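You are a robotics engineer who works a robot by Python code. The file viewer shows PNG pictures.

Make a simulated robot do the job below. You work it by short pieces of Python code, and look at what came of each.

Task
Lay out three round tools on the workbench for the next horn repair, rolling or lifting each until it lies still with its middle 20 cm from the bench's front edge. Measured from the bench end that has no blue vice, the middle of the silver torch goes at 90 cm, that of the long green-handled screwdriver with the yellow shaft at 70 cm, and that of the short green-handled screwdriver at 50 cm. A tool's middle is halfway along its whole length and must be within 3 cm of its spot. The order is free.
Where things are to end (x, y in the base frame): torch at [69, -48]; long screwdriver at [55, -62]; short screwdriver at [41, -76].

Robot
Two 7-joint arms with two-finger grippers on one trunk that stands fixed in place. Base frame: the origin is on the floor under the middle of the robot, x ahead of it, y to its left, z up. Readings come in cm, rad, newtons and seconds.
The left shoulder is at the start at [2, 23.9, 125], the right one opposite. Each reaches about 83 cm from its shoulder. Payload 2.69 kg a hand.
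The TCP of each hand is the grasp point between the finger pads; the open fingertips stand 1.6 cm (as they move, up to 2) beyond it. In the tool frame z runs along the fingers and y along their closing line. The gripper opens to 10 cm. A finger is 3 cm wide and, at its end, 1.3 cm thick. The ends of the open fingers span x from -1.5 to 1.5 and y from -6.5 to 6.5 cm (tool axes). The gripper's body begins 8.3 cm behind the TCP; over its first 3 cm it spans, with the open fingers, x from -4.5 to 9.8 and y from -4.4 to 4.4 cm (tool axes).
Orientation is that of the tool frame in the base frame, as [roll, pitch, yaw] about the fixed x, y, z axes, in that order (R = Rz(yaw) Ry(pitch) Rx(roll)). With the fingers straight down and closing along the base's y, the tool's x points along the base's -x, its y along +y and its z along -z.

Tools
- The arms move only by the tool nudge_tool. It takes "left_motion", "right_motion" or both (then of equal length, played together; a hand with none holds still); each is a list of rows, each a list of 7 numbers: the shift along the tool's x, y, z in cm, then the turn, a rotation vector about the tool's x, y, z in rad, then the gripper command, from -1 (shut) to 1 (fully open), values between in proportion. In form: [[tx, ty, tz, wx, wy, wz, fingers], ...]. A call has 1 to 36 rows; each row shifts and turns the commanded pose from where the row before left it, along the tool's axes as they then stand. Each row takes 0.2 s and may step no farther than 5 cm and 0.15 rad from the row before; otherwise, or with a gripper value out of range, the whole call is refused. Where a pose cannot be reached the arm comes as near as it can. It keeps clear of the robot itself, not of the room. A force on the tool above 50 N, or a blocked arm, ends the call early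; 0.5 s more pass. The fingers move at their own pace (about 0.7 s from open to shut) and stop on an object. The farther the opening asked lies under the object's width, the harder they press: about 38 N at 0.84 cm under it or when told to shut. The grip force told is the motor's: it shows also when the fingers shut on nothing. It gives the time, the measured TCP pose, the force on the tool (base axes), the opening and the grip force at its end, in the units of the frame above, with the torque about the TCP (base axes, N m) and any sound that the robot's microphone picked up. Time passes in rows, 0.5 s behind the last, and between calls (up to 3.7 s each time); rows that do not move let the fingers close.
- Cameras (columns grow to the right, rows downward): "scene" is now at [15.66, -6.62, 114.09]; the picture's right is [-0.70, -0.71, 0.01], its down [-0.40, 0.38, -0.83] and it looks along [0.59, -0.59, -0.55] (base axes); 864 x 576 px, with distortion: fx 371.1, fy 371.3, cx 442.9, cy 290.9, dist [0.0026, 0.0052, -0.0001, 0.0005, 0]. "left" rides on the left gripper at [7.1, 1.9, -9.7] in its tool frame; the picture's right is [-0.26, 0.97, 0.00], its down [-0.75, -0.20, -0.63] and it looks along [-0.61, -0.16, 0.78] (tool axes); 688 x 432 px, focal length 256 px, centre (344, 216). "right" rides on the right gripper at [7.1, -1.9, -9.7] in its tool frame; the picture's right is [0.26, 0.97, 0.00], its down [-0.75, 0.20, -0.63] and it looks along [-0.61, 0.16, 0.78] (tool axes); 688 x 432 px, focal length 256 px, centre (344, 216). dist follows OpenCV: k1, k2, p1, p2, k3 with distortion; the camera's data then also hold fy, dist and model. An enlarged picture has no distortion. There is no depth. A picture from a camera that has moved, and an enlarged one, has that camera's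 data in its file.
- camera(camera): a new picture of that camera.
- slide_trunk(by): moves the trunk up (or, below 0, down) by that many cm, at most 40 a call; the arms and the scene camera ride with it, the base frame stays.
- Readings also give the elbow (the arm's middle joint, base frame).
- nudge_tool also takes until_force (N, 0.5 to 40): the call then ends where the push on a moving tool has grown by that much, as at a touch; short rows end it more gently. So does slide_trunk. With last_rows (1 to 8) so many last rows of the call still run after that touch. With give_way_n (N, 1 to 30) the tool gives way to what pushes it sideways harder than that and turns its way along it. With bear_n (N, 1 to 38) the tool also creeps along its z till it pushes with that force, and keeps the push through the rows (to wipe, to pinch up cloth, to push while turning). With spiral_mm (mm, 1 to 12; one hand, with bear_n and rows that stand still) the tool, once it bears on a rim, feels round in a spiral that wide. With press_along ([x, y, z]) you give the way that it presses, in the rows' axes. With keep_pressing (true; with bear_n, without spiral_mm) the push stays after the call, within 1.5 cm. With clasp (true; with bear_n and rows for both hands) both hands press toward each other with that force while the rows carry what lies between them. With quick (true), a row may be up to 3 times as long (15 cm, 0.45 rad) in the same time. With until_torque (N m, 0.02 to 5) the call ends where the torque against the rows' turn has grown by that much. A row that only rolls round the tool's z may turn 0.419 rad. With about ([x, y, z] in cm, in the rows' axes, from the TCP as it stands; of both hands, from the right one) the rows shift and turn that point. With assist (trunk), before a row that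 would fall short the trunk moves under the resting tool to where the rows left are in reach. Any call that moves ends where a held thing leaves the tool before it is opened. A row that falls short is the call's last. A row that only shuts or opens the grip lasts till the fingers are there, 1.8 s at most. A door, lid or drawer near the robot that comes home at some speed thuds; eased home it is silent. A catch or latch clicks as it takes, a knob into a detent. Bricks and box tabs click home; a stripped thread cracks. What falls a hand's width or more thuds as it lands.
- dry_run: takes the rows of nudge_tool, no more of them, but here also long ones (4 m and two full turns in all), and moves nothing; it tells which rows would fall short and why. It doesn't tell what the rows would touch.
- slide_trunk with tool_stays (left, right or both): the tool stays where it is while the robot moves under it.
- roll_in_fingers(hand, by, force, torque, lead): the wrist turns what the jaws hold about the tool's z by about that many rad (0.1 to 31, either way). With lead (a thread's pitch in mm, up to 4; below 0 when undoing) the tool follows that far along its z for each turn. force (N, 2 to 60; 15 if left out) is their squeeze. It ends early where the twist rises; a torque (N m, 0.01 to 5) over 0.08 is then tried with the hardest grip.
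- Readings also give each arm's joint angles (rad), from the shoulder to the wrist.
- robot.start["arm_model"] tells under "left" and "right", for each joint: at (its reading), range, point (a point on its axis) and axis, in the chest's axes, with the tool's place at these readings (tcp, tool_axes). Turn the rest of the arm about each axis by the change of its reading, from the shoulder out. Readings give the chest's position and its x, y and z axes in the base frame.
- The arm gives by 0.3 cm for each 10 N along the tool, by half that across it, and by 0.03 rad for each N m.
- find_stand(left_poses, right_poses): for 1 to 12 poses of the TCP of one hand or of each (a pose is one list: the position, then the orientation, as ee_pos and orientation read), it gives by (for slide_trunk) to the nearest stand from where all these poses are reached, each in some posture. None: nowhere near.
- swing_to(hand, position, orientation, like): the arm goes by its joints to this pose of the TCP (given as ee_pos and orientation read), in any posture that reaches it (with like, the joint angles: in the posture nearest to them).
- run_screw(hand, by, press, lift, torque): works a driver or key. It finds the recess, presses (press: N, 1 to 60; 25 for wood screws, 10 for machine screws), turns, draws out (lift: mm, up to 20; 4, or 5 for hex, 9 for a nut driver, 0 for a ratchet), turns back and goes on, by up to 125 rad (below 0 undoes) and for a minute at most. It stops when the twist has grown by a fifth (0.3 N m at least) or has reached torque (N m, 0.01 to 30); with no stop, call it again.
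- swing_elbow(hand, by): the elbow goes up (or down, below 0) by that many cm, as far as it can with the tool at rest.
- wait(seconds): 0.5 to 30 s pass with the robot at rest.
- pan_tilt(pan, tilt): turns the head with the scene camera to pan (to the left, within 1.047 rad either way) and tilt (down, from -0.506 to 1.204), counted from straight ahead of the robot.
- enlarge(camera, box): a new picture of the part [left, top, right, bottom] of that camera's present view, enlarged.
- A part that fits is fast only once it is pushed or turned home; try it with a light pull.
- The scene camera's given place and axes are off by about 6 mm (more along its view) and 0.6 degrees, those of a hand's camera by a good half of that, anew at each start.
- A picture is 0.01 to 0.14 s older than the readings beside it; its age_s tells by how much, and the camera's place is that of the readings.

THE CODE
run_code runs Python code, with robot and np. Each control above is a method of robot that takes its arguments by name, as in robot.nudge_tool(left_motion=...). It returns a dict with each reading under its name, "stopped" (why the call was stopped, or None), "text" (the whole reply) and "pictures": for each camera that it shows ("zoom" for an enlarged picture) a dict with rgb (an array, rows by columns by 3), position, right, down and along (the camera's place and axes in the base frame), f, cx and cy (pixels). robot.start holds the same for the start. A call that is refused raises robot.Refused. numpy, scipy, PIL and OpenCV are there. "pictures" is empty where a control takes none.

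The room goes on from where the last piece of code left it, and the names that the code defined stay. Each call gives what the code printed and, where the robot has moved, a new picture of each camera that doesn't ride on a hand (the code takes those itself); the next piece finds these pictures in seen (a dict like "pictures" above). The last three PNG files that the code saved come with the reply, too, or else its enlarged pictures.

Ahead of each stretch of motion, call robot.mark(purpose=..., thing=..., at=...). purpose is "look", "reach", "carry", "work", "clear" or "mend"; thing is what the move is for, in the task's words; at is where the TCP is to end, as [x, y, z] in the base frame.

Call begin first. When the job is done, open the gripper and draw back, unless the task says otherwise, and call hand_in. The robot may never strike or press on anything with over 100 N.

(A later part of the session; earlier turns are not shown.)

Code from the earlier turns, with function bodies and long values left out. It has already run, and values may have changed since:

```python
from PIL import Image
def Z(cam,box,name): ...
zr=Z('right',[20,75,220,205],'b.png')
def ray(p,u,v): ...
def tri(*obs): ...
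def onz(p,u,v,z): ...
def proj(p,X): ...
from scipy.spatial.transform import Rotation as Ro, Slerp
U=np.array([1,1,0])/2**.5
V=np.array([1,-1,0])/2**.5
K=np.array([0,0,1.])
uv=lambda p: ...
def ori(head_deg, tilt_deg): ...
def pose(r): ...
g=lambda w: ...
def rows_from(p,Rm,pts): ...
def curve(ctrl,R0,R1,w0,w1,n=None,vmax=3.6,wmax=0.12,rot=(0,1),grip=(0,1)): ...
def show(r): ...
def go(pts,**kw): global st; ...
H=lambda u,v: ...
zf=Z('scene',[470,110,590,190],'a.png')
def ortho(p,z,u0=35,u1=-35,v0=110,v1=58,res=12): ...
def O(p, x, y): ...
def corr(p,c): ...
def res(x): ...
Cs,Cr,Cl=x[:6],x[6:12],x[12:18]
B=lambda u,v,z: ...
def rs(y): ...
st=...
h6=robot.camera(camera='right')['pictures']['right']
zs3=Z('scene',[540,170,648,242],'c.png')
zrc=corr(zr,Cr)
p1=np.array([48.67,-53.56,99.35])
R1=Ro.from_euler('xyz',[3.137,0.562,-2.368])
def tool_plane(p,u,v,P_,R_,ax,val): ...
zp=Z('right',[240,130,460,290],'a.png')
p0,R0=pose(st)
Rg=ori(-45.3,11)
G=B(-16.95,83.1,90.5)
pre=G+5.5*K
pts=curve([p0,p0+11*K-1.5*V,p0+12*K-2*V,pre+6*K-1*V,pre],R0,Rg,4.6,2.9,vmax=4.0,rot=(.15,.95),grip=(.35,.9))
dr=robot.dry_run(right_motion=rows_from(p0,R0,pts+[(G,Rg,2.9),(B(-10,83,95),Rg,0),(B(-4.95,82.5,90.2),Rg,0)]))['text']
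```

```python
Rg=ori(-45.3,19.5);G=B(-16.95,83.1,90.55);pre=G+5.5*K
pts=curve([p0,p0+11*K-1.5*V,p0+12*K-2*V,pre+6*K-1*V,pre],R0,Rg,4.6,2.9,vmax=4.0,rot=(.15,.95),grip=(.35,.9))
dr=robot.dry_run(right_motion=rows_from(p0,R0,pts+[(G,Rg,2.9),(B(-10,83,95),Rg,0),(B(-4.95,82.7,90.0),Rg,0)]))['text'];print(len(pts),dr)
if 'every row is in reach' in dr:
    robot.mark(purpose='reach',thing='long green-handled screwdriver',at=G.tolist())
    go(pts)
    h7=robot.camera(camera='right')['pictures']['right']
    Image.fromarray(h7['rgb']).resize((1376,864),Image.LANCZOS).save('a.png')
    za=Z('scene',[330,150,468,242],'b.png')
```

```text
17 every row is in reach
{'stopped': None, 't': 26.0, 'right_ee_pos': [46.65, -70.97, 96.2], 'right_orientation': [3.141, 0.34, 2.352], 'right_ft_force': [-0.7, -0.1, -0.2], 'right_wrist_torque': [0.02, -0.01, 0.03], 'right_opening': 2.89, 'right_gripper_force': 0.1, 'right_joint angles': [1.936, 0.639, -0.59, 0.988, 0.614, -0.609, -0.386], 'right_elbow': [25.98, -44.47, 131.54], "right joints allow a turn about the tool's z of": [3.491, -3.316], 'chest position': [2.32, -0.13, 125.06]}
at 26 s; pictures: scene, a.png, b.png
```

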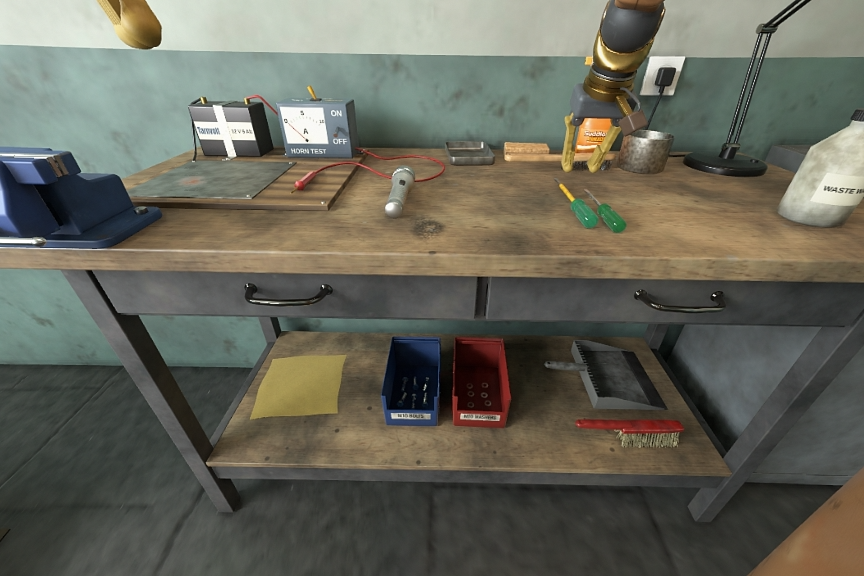

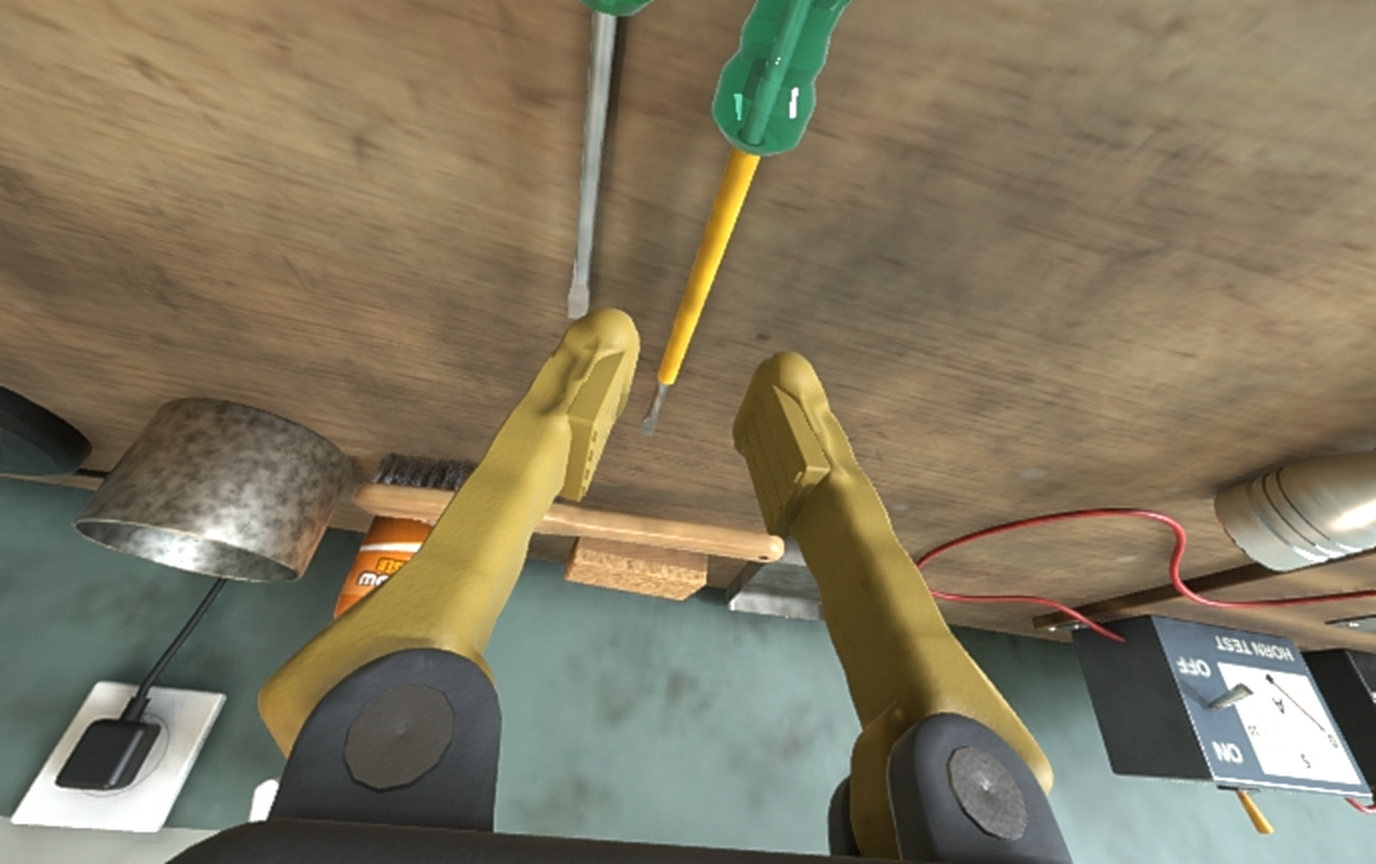

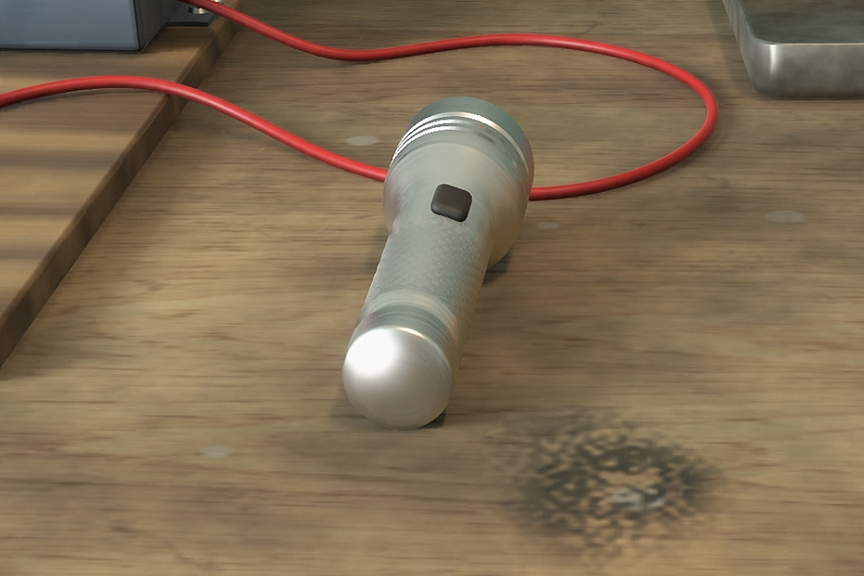

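```python
h=corr(h7,Cr);sc3=corr(zs3,Cs)
for n,o in dict(yend=[(h,*H(667,381)),(zrc,175,367),(sc3,166,119)],tip=[(h,*H(647,434)),(zrc,121,410),(sc3,117,67)],stip=[(h,*H(577,317)),(zrc,107,277),(sc3,358,155)]).items():
    x_,e=tri(*o);print(n,uv(x_),e,uv(tri(*o[:2])[0]))
for q in [(744,158),(705,272),(667,381),(714,105),(814,118),(604,18),(590,200)]: print(uv(onz(h,*H(*q),89.35)))
print('collar top front',uv(onz(h,*H(765,156),90.4)))
print('tcp',uv(pose(st)[0]))
a=corr(za,Cs);print('torch tail',uv(onz(a,397,377,89.75)),'switch',uv(onz(a,451,202,91.62)))
```

```text
yend [-16.85  90.6   89.47] [0.13, 0.16, 0.05] [-16.9   89.15  90.59]
tip [-16.89  95.79  89.21] [0.15, 0.18, 0.05] [-16.92  94.41  90.12]
stip [-20.87  88.09  89.45] [0.15, 0.16, 0.04] [-20.5   85.58  91.58]
[-16.7   80.53  89.35]
[-16.69  84.53  89.35]
[-16.7   90.78  89.35]
[-17.85  79.48  89.35]
[-15.37  79.08  89.35]
[-20.68  78.43  89.35]
[-20.65  83.    89.35]
collar top front [-16.4   79.75  90.4 ]
tcp [-17.2   83.17  96.2 ]
torch tail [15.1  75.13 89.75] switch [14.44 84.07 91.62]
at 26 s; pictures: none, as the robot has not moved
```

```python
Rg=ori(-45.1,19.5);G=B(-16.75,82.95,90.5)
p0,R0=pose(st)
robot.mark(purpose='reach',thing='long green-handled screwdriver',at=G.tolist())
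go(curve([p0,G+3.5*K,G],R0,Rg,2.9,2.9,n=6),until_force=4)
h8=robot.camera(camera='right')['pictures']['right']
Image.fromarray(h8['rgb']).resize((1376,864),Image.LANCZOS).save('a.png')
za=Z('scene',[520,150,658,242],'b.png');print(uv(pose(st)[0]))
```

```text
{'stopped': None, 't': 28.9, 'right_ee_pos': [46.91, -70.45, 90.51], 'right_orientation': [3.141, 0.34, 2.352], 'right_ft_force': [-0.2, -0.6, 0.2], 'right_wrist_torque': [0.03, 0.01, 0.01], 'right_opening': 2.89, 'right_gripper_force': 0.1, 'right_joint angles': [1.768, 0.668, -0.478, 0.902, 0.641, -0.555, -0.384], 'right_elbow': [26.31, -44.89, 127.09], "right joints allow a turn about the tool's z of": [3.491, -3.142], 'chest position': [2.31, -0.13, 125.06]}
[-16.65  82.99  90.51]
at 29 s; pictures: scene, a.png, b.png
```

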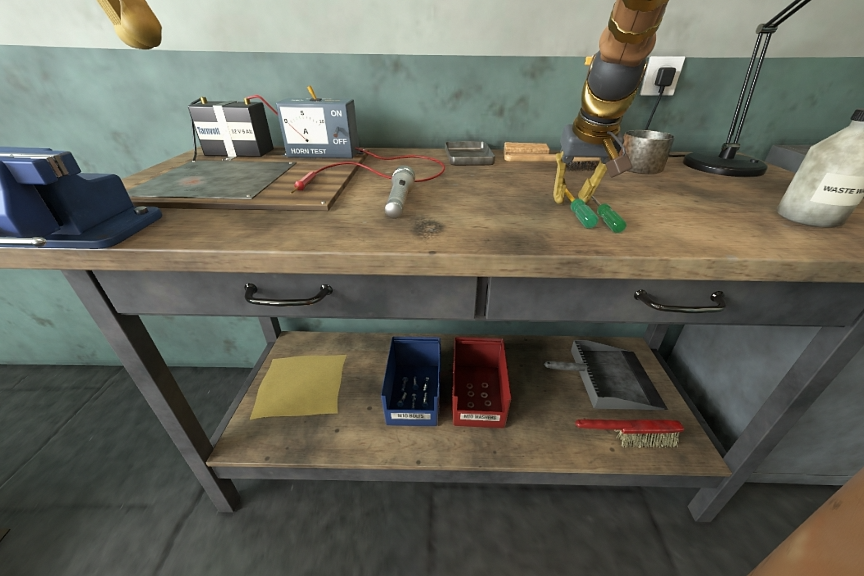

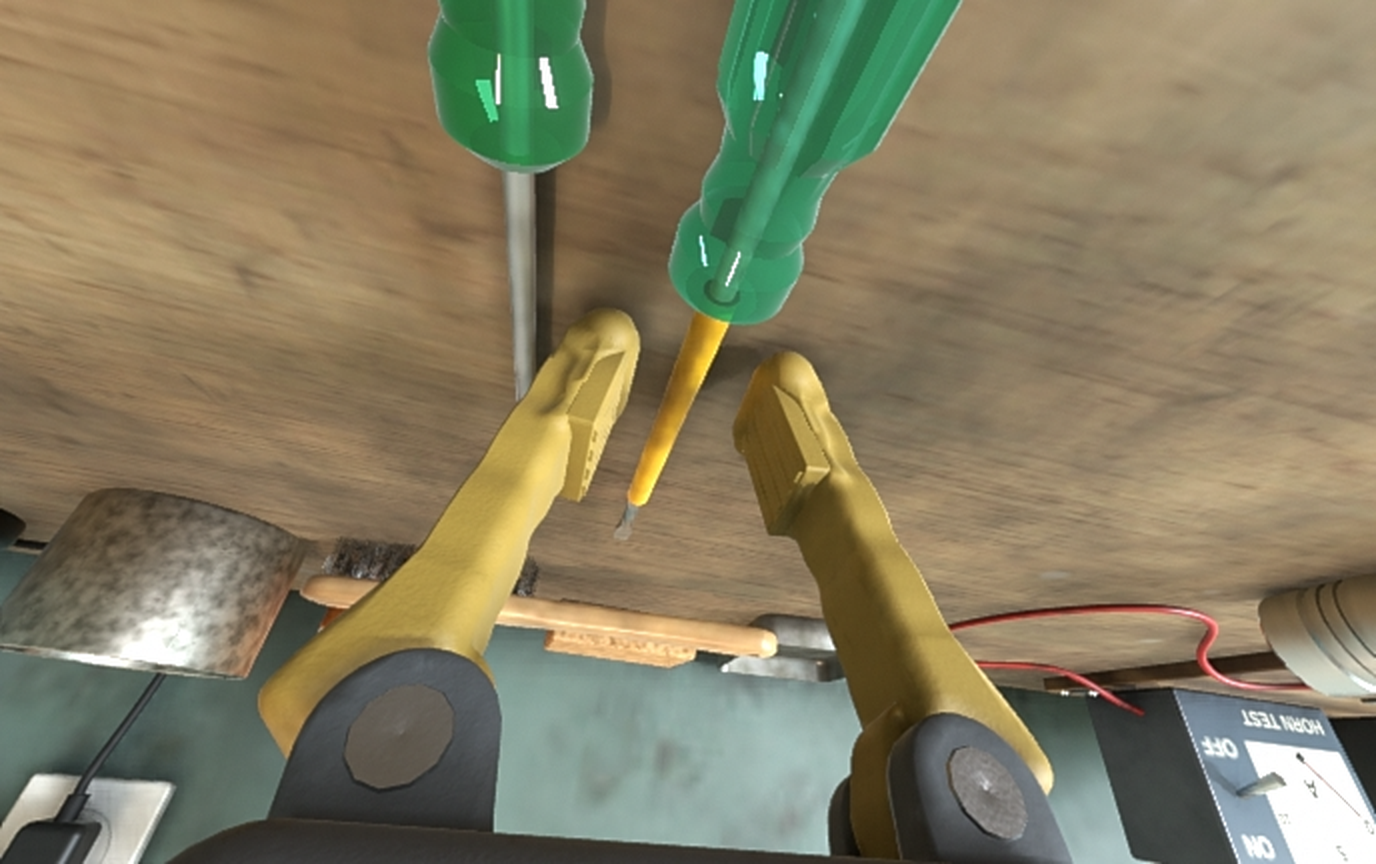

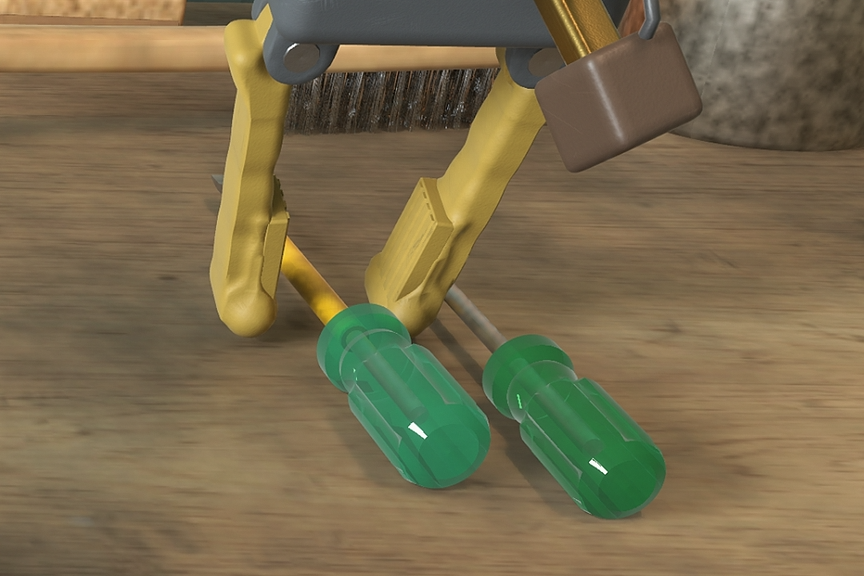

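```python
h8c=corr(h8,Cr)
ye=tri((h,*H(667,381)),(h8c,*H(638,500)))[0];print('yellow end',uv(ye))
cb=tri((h,*H(752,137)),(h8c,*H(722,291)))[0];print('shaft root',uv(cb))
p0,R0=pose(st)
print('shaft under TCP by',p0[2]-cb[2])
if p0[2]-cb[2]<1.4:
    st=robot.nudge_tool(right_motion=[[0,-0.12,0,0,0,0,g(1.9)],[0,0,0,0,0,0,g(1.2)],[0,0,0,0,0,0,-1],[0,0,0,0,0,0,-1]]);show(st)
    h9=robot.camera(camera='right')['pictures']['right']
    Image.fromarray(h9['rgb']).resize((1376,864),Image.LANCZOS).save('a.png')
    za=Z('scene',[520,150,658,242],'b.png');print(uv(pose(st)[0]))
```

```text
yellow end [-16.72  90.96  89.21]
shaft root [-16.67  80.07  89.1 ]
shaft under TCP by 1.4100000000000108
at 29 s; pictures: none, as the robot has not moved
```

```python
p0,R0=pose(st)
q=p0-0.2*K-0.08*U
go([((p0+q)/2,R0,1.9),(q,R0,1.2),(q,R0,0),(q,R0,0)])
h9=robot.camera(camera='right')['pictures']['right']
Image.fromarray(h9['rgb']).resize((1376,864),Image.LANCZOS).save('a.png')
za=Z('scene',[520,150,658,242],'b.png');print(uv(pose(st)[0]))
```

```text
{'stopped': None, 't': 30.3, 'right_ee_pos': [46.81, -70.7, 90.14], 'right_orientation': [3.141, 0.34, 2.354], 'right_ft_force': [0.7, 0.0, -0.1], 'right_mean force': [0.59, 0.65, 0.65], 'right_wrist_torque': [-0.03, 0.0, 0.03], 'right_opening': 0.78, 'right_gripper_force': 37.7, 'right_joint angles': [1.761, 0.674, -0.473, 0.897, 0.641, -0.553, -0.387], 'right_elbow': [26.42, -44.7, 126.75], "right joints allow a turn about the tool's z of": [3.491, -3.142], 'chest position': [2.32, -0.13, 125.06]}
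[-16.89  83.09  90.14]
at 30 s; pictures: scene, a.png, b.png
```

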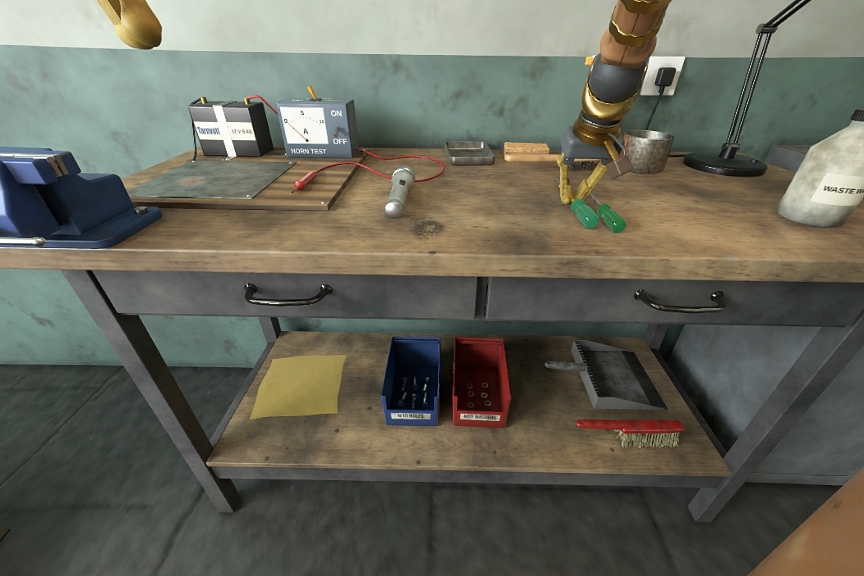

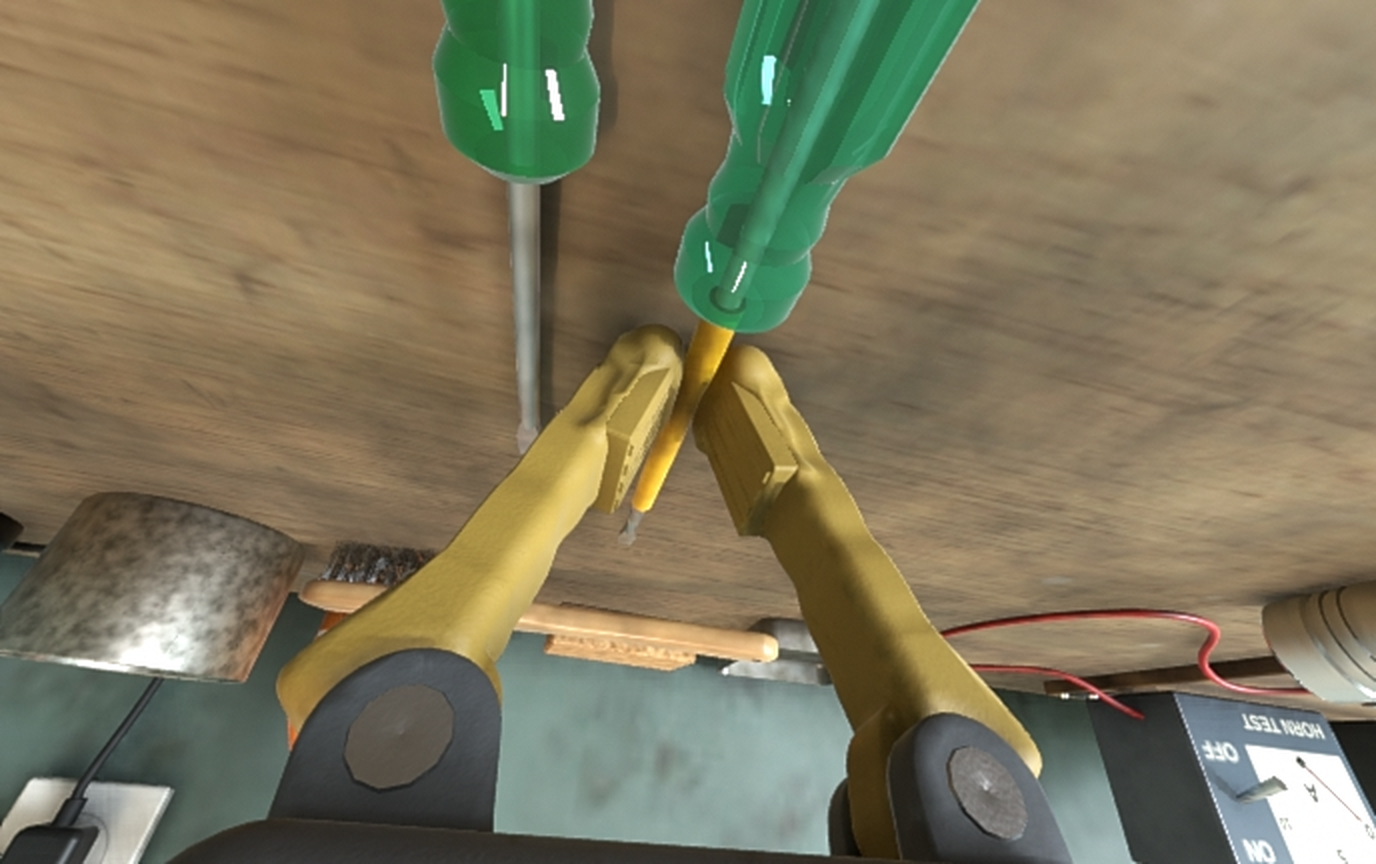

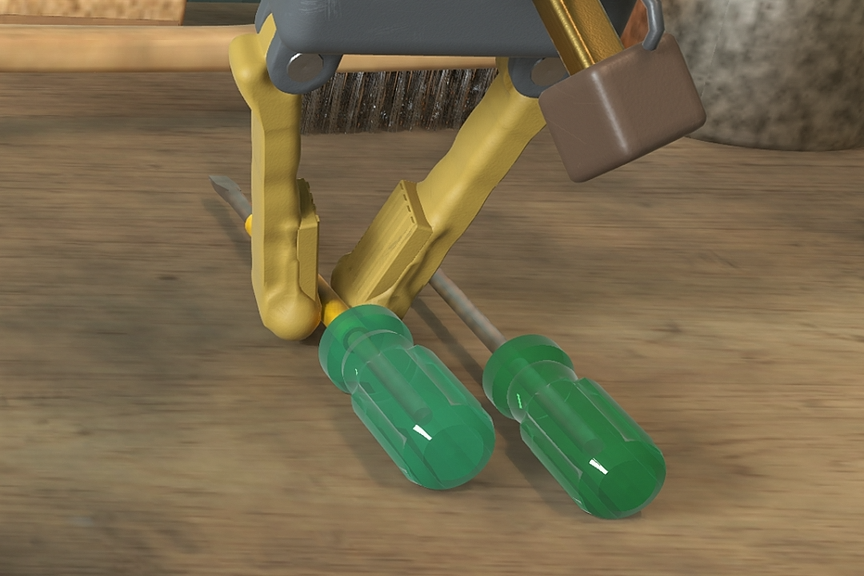

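```python
p0,R0=pose(st);pgl=p0.copy()
P=B(-4.95,82.55,90.15)
robot.mark(purpose='carry',thing='long green-handled screwdriver',at=P.tolist())
go(curve([p0,p0+4.5*K,P+4.5*K,P+1.1*K],R0,R0,0,0,n=10))
h10=robot.camera(camera='right')['pictures']['right']
Image.fromarray(h10['rgb']).resize((1376,864),Image.LANCZOS).save('a.png')
za=Z('scene',[450,150,588,242],'b.png');print(uv(pose(st)[0]))
```

```text
{'stopped': None, 't': 32.8, 'right_ee_pos': [54.96, -61.59, 91.28], 'right_orientation': [3.139, 0.341, 2.353], 'right_ft_force': [-1.0, 0.8, -0.6], 'right_wrist_torque': [-0.04, -0.02, -0.03], 'right_opening': 0.78, 'right_gripper_force': 37.5, 'right_joint angles': [1.754, 0.429, -0.51, 0.916, 0.628, -0.565, -0.14], 'right_elbow': [30.77, -38.82, 128.07], "right joints allow a turn about the tool's z of": [3.142, -3.316], 'chest position': [2.33, -0.14, 125.06]}
[-4.69 82.41 91.28]
at 33 s; pictures: scene, a.png, b.png
```

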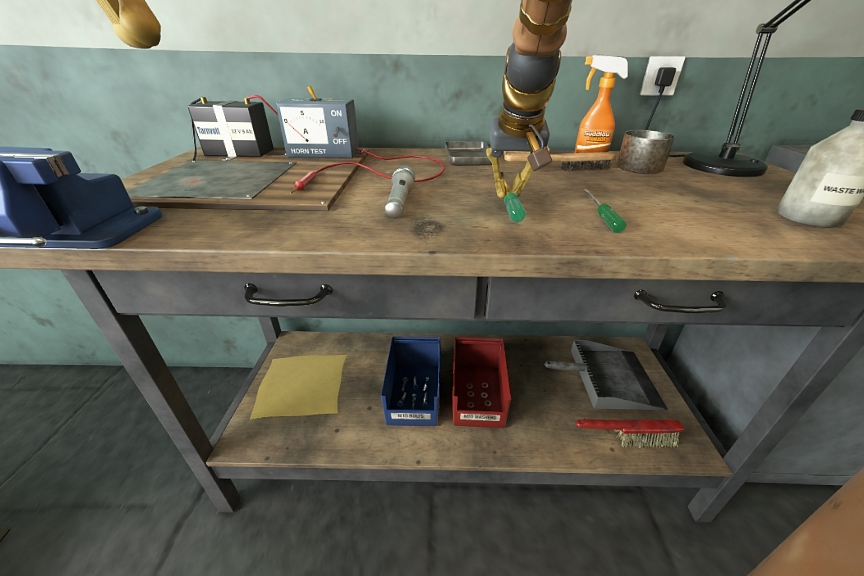

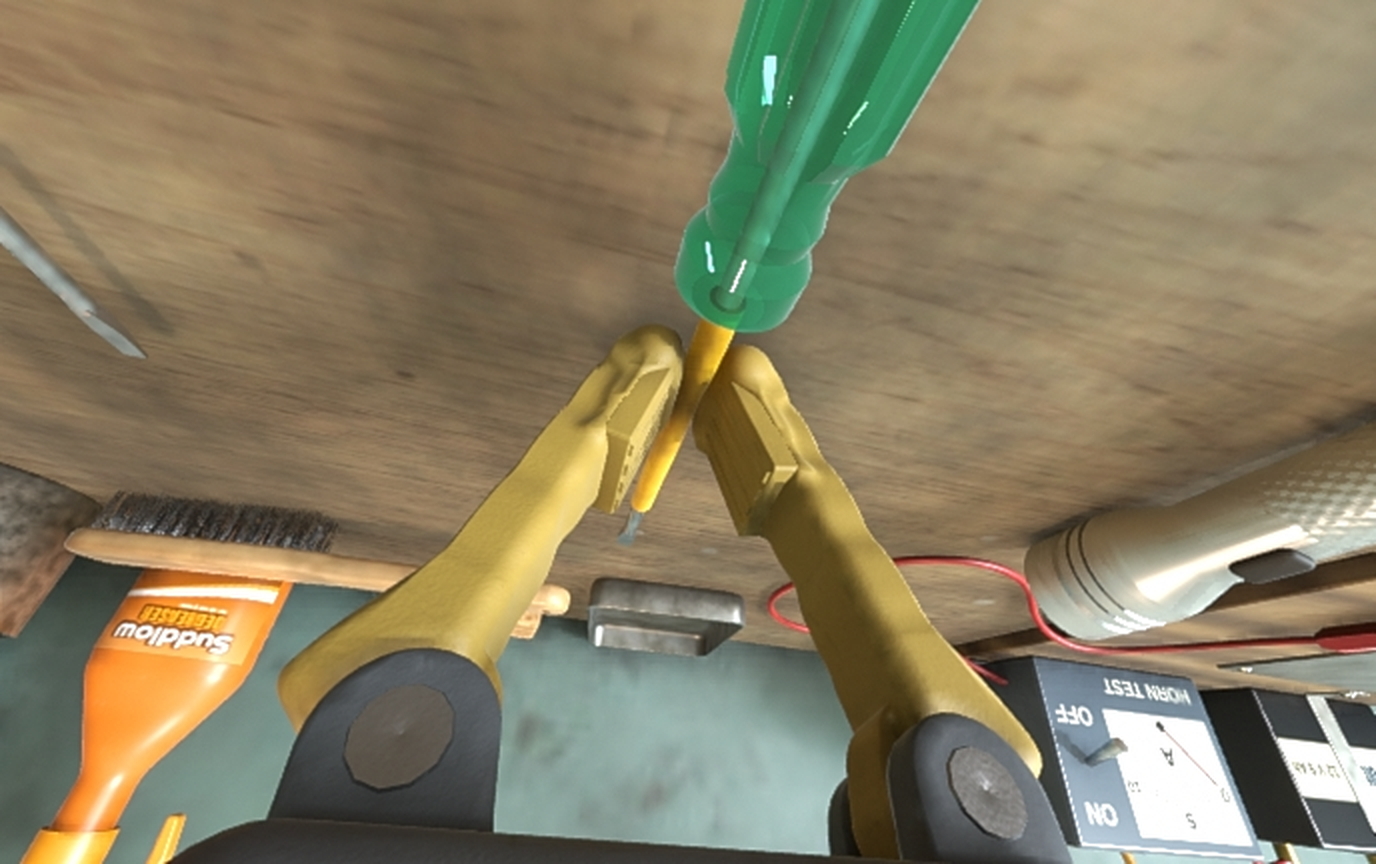

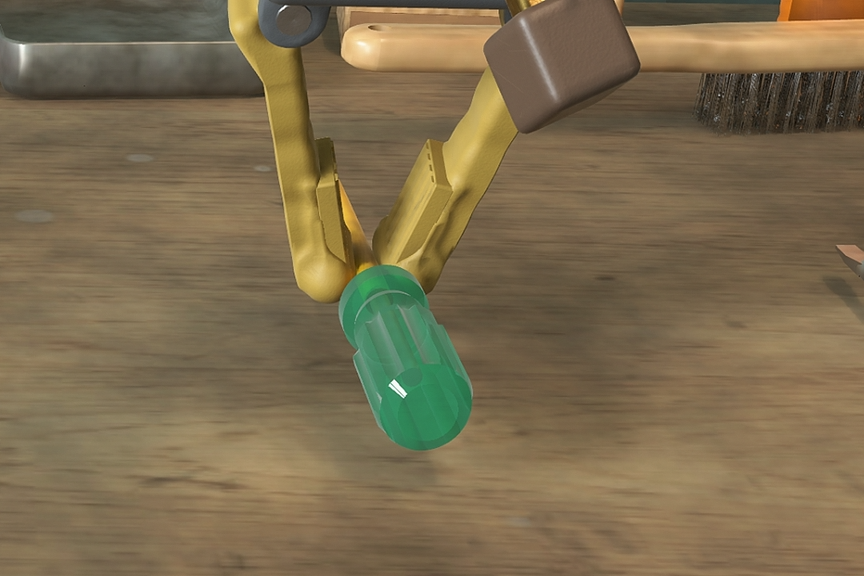

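```python
p0,R0=pose(st)
go([(p0-K*d-0.2*U+0.1*V,R0,0) for d in (0.4,0.7,0.9,1.05,1.2,1.35,1.5)],until_force=2.2)
print(uv(pose(st)[0]))
```

```text
{'stopped': "stopped in row 7 (right hand): the force on the tool changed by as much as was asked; the commanded pose now lies on the row's line, as far along as the tool got", 't': 34.8, 'right_ee_pos': [54.78, -61.93, 90.18], 'right_orientation': [3.139, 0.341, 2.353], 'right_ft_force': [0.4, 0.7, 0.3], 'right_wrist_torque': [-0.05, -0.05, 0.01], 'right_opening': 0.78, 'right_gripper_force': 38.5, 'right_joint angles': [1.716, 0.443, -0.496, 0.88, 0.632, -0.565, -0.136], 'right_elbow': [30.43, -38.99, 126.58], "right joints allow a turn about the tool's z of": [3.142, -3.316], 'chest position': [2.32, -0.13, 125.05]}
  > stopped in row 7 (right hand): the force on the tool changed by as much as was asked; the commanded pose now lies on the row's line, as far along as the tool got
[-5.06 82.53 90.18]
at 35 s; pictures: scene
```

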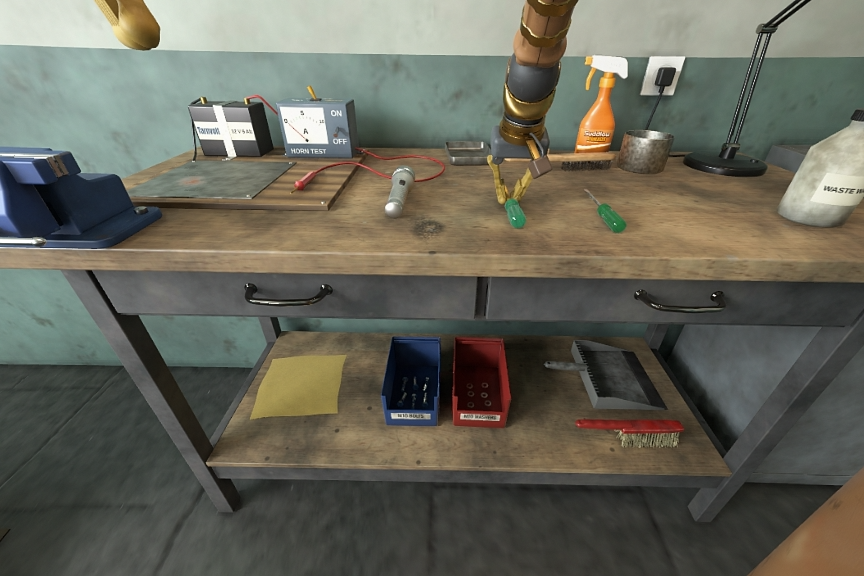

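```python
p0,R0=pose(st)
robot.mark(purpose='clear',thing='long green-handled screwdriver',at=(p0+6*K).tolist())
go([(p0,R0,w) for w in (1.25,1.6,2.2,3.2)])
h11=robot.camera(camera='right')['pictures']['right']
Image.fromarray(h11['rgb']).save('a.png')
za=Z('scene',[470,150,650,270],'b.png')
```

```text
{'stopped': None, 't': 35.9, 'right_ee_pos': [54.82, -61.88, 90.21], 'right_orientation': [-3.14, 0.339, 2.36], 'right_ft_force': [-0.6, 0.5, 1.5], 'right_mean force': [-0.19, 0.06, -0.12], 'right_wrist_torque': [-0.04, -0.04, -0.07], 'right_opening': 3.19, 'right_gripper_force': 0.1, 'right_joint angles': [1.714, 0.44, -0.499, 0.876, 0.628, -0.571, -0.133], 'right_elbow': [30.68, -38.93, 126.3], "right joints allow a turn about the tool's z of": [3.142, -3.316], 'chest position': [2.32, -0.13, 125.06]}
at 36 s; pictures: scene, a.png, b.png
```

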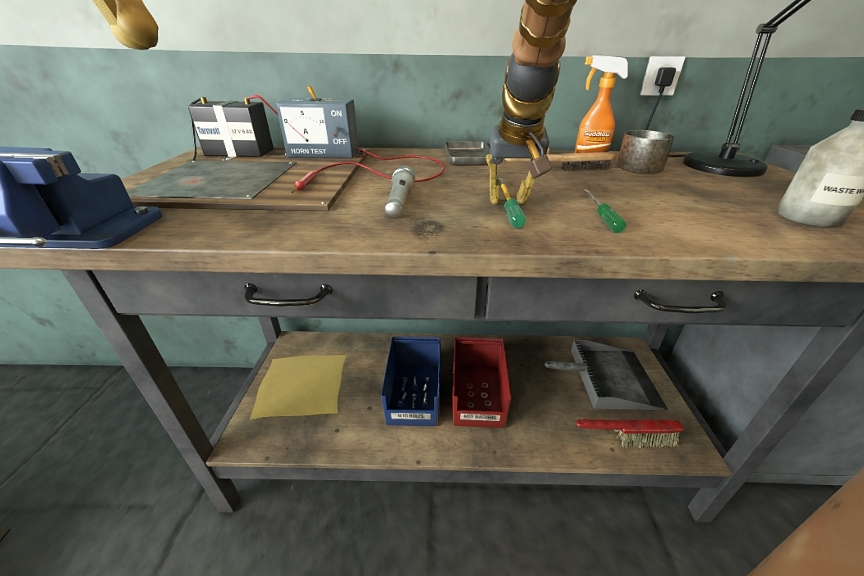

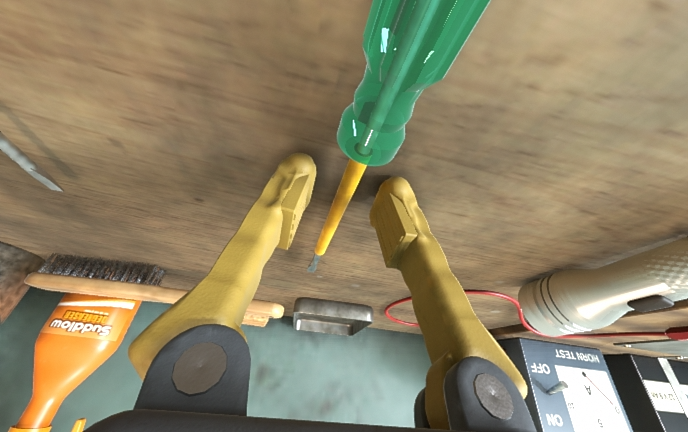

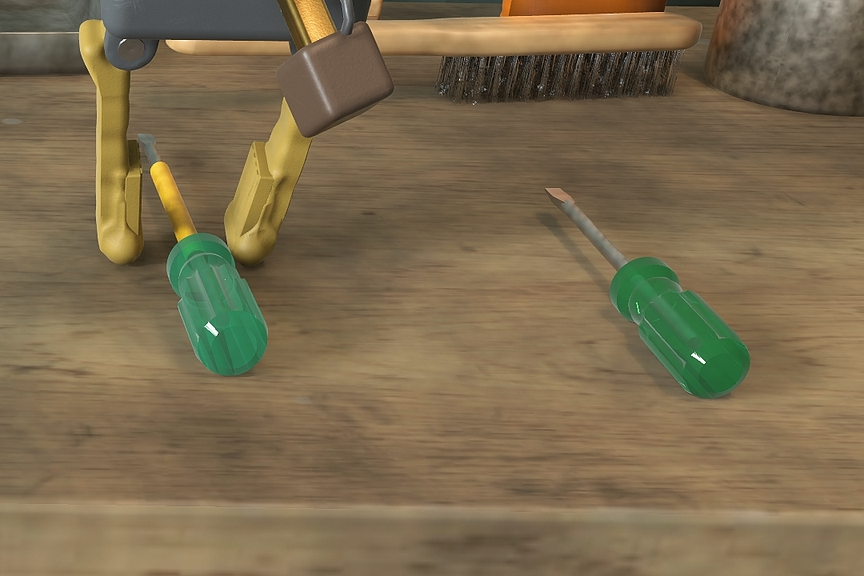

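```python
p0,R0=pose(st)
Rg=ori(-45.3,19.5);G=B(-20.7,73.5,90.35);pre=G+4.5*K
pts=curve([p0,p0+8*K,p0+8.5*K,pre+4*K,pre],R0,Rg,3.2,5.5,vmax=3.8,grip=(.15,.8))
dr=robot.dry_run(right_motion=rows_from(p0,R0,pts+[(G,Rg,5),(B(-24.75,77.5,90.0),Rg,0)]))['text'];print(len(pts),dr)
for q in pts[:7]: print(uv(q[0]))
if 'every row is in reach' in dr:
    robot.mark(purpose='reach',thing='short green-handled screwdriver',at=G.tolist())
    go(pts)
    h12=robot.camera(camera='right')['pictures']['right']
    Image.fromarray(h12['rgb']).resize((1376,864),Image.LANCZOS).save('a.png')
```

```text
10 every row is in reach
[-4.99 82.52 90.81]
[-5.03 82.5  92.56]
[-5.49 82.23 95.2 ]
[-7.71 80.96 97.32]
[-10.95  79.1   97.94]
[-14.24  77.21  97.85]
[-17.18  75.52  97.35]
{'stopped': None, 't': 38.9, 'right_ee_pos': [37.31, -66.59, 94.67], 'right_orientation': [3.137, 0.346, 2.346], 'right_ft_force': [0.1, 0.7, 0.5], 'right_wrist_torque': [0.03, 0.01, 0.02], 'right_opening': 5.43, 'right_gripper_force': 0.0, 'right_joint angles': [2.314, 0.744, -0.599, 1.55, 0.468, -0.211, -0.555], 'right_elbow': [20.68, -47.13, 138.71], "right joints allow a turn about the tool's z of": [4.014, -3.84], 'chest position': [2.31, -0.13, 125.06]}
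at 39 s; pictures: scene, a.png
```

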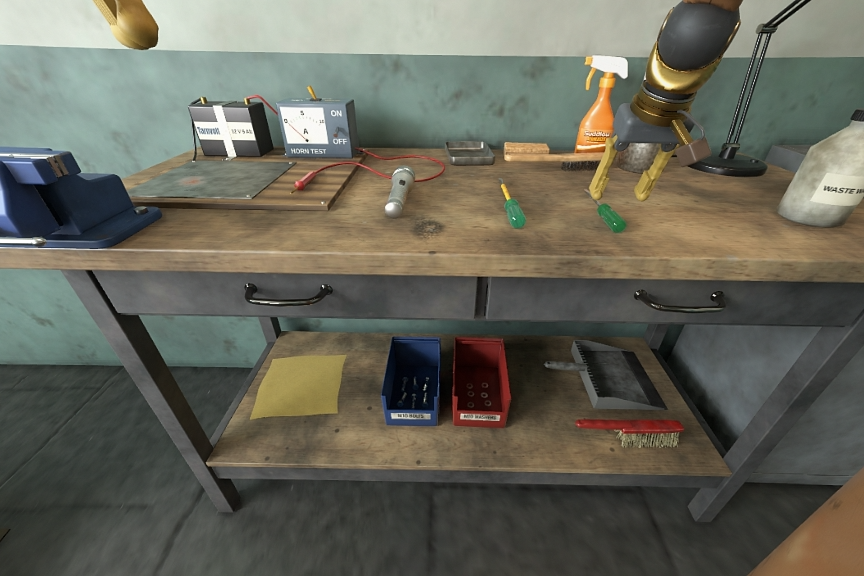

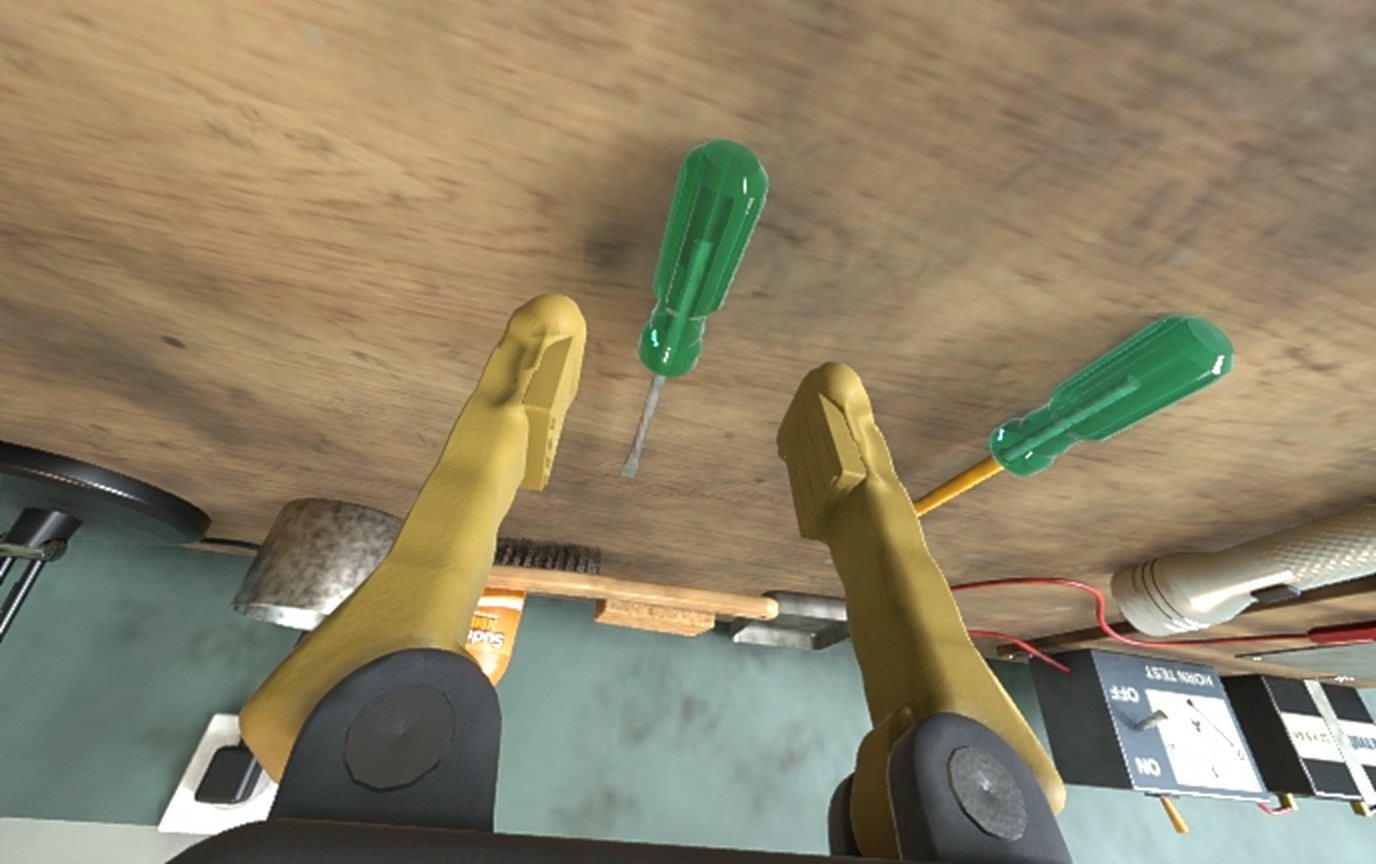

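```python
h=corr(h12,Cr)
ax=[uv(onz(h,*H(*q),89.2)) for q in [(726,160),(704,245),(659,378),(628,476)]];print(np.array(ax))
G=B(ax[1][0],73.4,90.35)
p0,R0=pose(st)
go(curve([p0,G+2.5*K,G],R0,Rg,5.5,4.3,n=6,grip=(.3,1)),until_force=4)
h13=robot.camera(camera='right')['pictures']['right']
Image.fromarray(h13['rgb']).save('a.png');print(uv(pose(st)[0]))
```

```text
[[-20.77  70.44  89.2 ]
 [-20.65  72.99  89.2 ]
 [-20.73  79.55  89.2 ]
 [-20.73  88.69  89.2 ]]
{'stopped': None, 't': 41.3, 'right_ee_pos': [37.19, -66.6, 90.36], 'right_orientation': [-3.14, 0.336, 2.35], 'right_ft_force': [0.3, 0.0, -0.1], 'right_wrist_torque': [0.02, -0.02, 0.03], 'right_opening': 4.44, 'right_gripper_force': 0.0, 'right_joint angles': [2.185, 0.806, -0.496, 1.489, 0.459, -0.166, -0.56], 'right_elbow': [20.99, -48.08, 135.33], "right joints allow a turn about the tool's z of": [4.014, -3.84], 'chest position': [2.31, -0.14, 125.06]}
[-20.8   73.39  90.36]
at 41 s; pictures: scene, a.png
```

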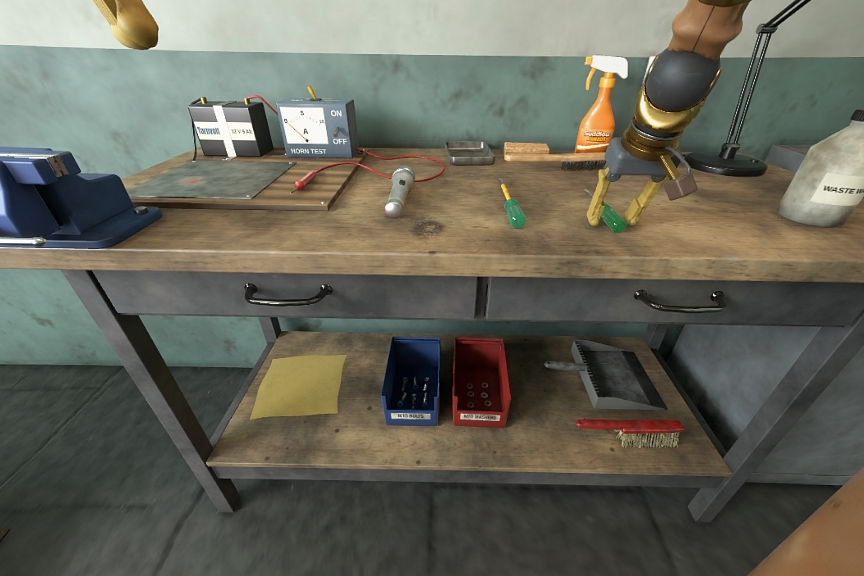

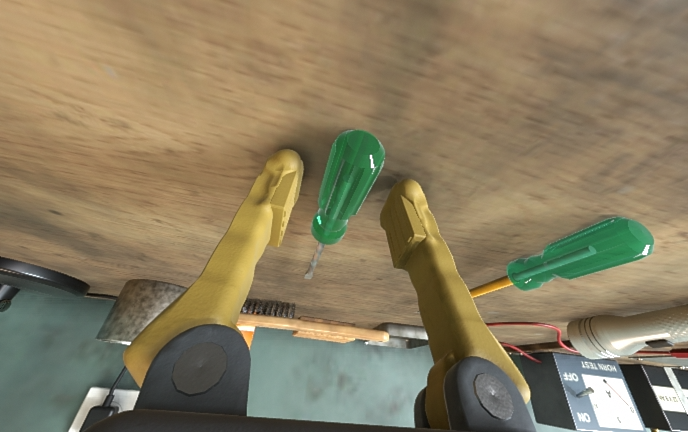

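```python
p0,R0=pose(st)
q=p0+0.1*U-0.05*K
go([(q,R0,3.3),(q,R0,2.5),(q,R0,1.3),(q,R0,1.3)])
ha=robot.camera(camera='right')['pictures']['right'];Image.fromarray(ha['rgb']).save('a.png')
if 1.9<st['right_opening']<2.8:
    p0,R0=pose(st);print(uv(p0))
    P=B(-24.75,77.0,p0[2])
    robot.mark(purpose='carry',thing='short green-handled screwdriver',at=P.tolist())
    go(curve([p0,p0+3*K,P+3*K,P+1.0*K],R0,R0,1.3,1.3,n=7))
    hb=robot.camera(camera='right')['pictures']['right'];Image.fromarray(hb['rgb']).save('b.png');print(uv(pose(st)[0]))
```

```text
{'stopped': None, 't': 42.5, 'right_ee_pos': [37.46, -66.42, 90.41], 'right_orientation': [3.138, 0.339, 2.353], 'right_ft_force': [0.7, 0.3, 0.5], 'right_mean force': [0.03, -0.18, 0.21], 'right_wrist_torque': [0.0, 0.0, -0.01], 'right_opening': 2.13, 'right_gripper_force': 30.0, 'right_joint angles': [2.183, 0.808, -0.489, 1.487, 0.457, -0.162, -0.562], 'right_elbow': [20.57, -48.07, 134.98], "right joints allow a turn about the tool's z of": [4.014, -3.84], 'chest position': [2.31, -0.12, 125.06]}
[-20.48  73.45  90.41]
{'stopped': None, 't': 44.3, 'right_ee_pos': [36.83, -72.16, 91.29], 'right_orientation': [3.139, 0.336, 2.353], 'right_ft_force': [-0.3, -0.6, -0.9], 'right_wrist_torque': [-0.01, 0.0, -0.01], 'right_opening': 2.13, 'right_gripper_force': 30.3, 'right_joint angles': [2.115, 0.862, -0.529, 1.264, 0.49, -0.347, -0.604], 'right_elbow': [20.46, -49.24, 133.08], "right joints allow a turn about the tool's z of": [4.014, -3.491], 'chest position': [2.17, -0.05, 125.0]}
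[-24.98  77.07  91.29]
at 44 s; pictures: scene, a.png, b.png
```

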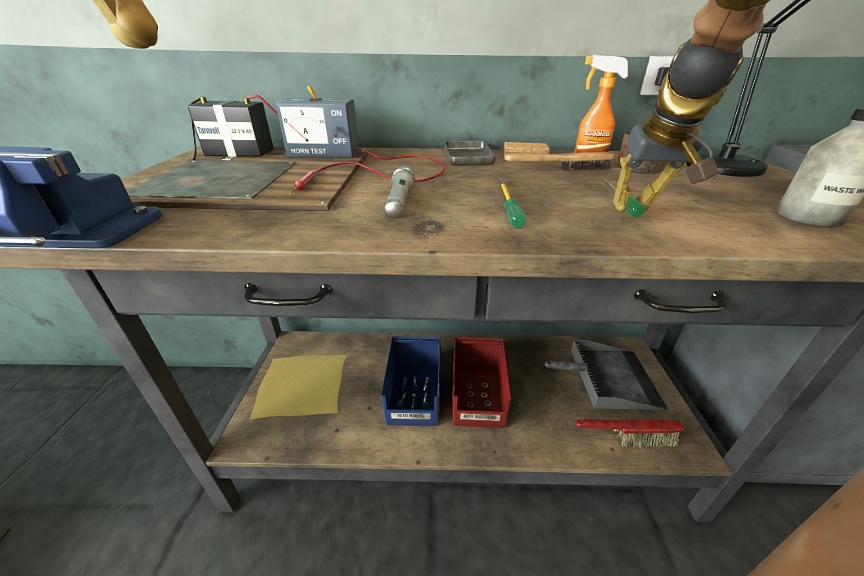

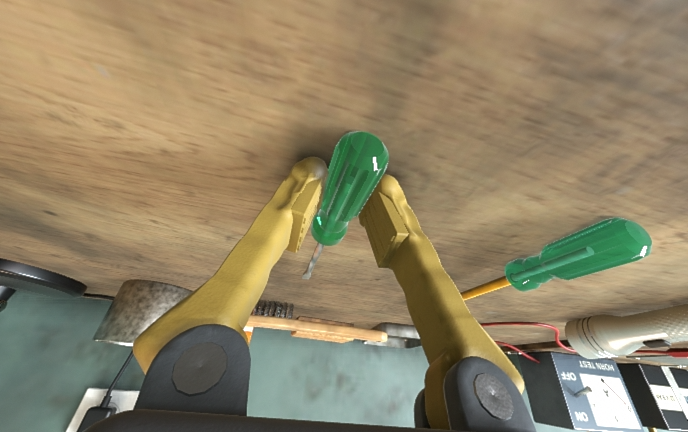

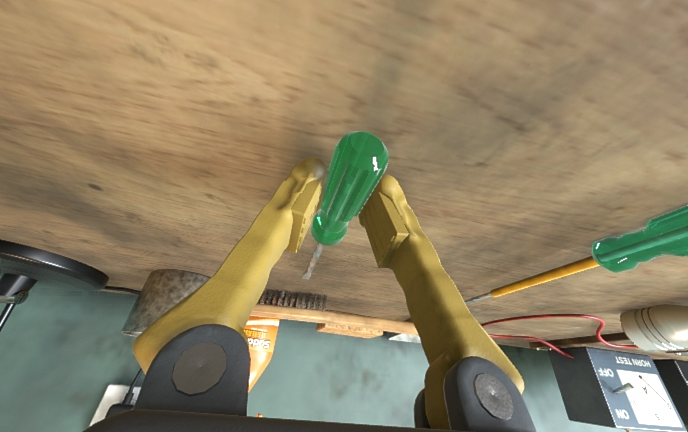

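```python
p0,R0=pose(st)
go([(p0-K*d+0.15*U,R0,1.3) for d in (0.35,0.6,0.8,0.95,1.1,1.25,1.4)],until_force=2.2)
p0,R0=pose(st);print(uv(p0))
if p0[2]<90.55:
    robot.mark(purpose='clear',thing='short green-handled screwdriver',at=B(-22,68,106).tolist())
    go([(p0,R0,w) for w in (1.9,2.3,2.8,3.4,4.4)])
    hb=robot.camera(camera='right')['pictures']['right'];Image.fromarray(hb['rgb']).save('b.png')
```

```text
{'stopped': "stopped in row 7 (right hand): the force on the tool changed by as much as was asked; the commanded pose now lies on the row's line, as far along as the tool got", 't': 46.1, 'right_ee_pos': [36.98, -71.93, 90.39], 'right_orientation': [3.139, 0.337, 2.353], 'right_ft_force': [0.6, 0.0, 1.7], 'right_wrist_torque': [-0.03, -0.02, 0.0], 'right_opening': 2.13, 'right_gripper_force': 29.9, 'right_joint angles': [2.082, 0.873, -0.496, 1.253, 0.492, -0.33, -0.604], 'right_elbow': [20.28, -49.62, 132.3], "right joints allow a turn about the tool's z of": [4.014, -3.491], 'chest position': [2.15, -0.03, 125.0]}
  > stopped in row 7 (right hand): the force on the tool changed by as much as was asked; the commanded pose now lies on the row's line, as far along as the tool got
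[-24.71  77.01  90.39]
{'stopped': None, 't': 47.7, 'right_ee_pos': [36.98, -71.99, 90.28], 'right_orientation': [3.139, 0.335, 2.347], 'right_ft_force': [0.9, 0.2, 0.4], 'right_mean force': [0.01, -0.19, 0.43], 'right_wrist_torque': [0.02, 0.01, -0.01], 'right_opening': 4.43, 'right_gripper_force': 0.1, 'right_joint angles': [2.079, 0.874, -0.494, 1.25, 0.492, -0.333, -0.6], 'right_elbow': [20.35, -49.47, 132.04], "right joints allow a turn about the tool's z of": [4.014, -3.491], 'chest position': [2.16, -0.04, 125.0]}
at 48 s; pictures: scene, b.png
```

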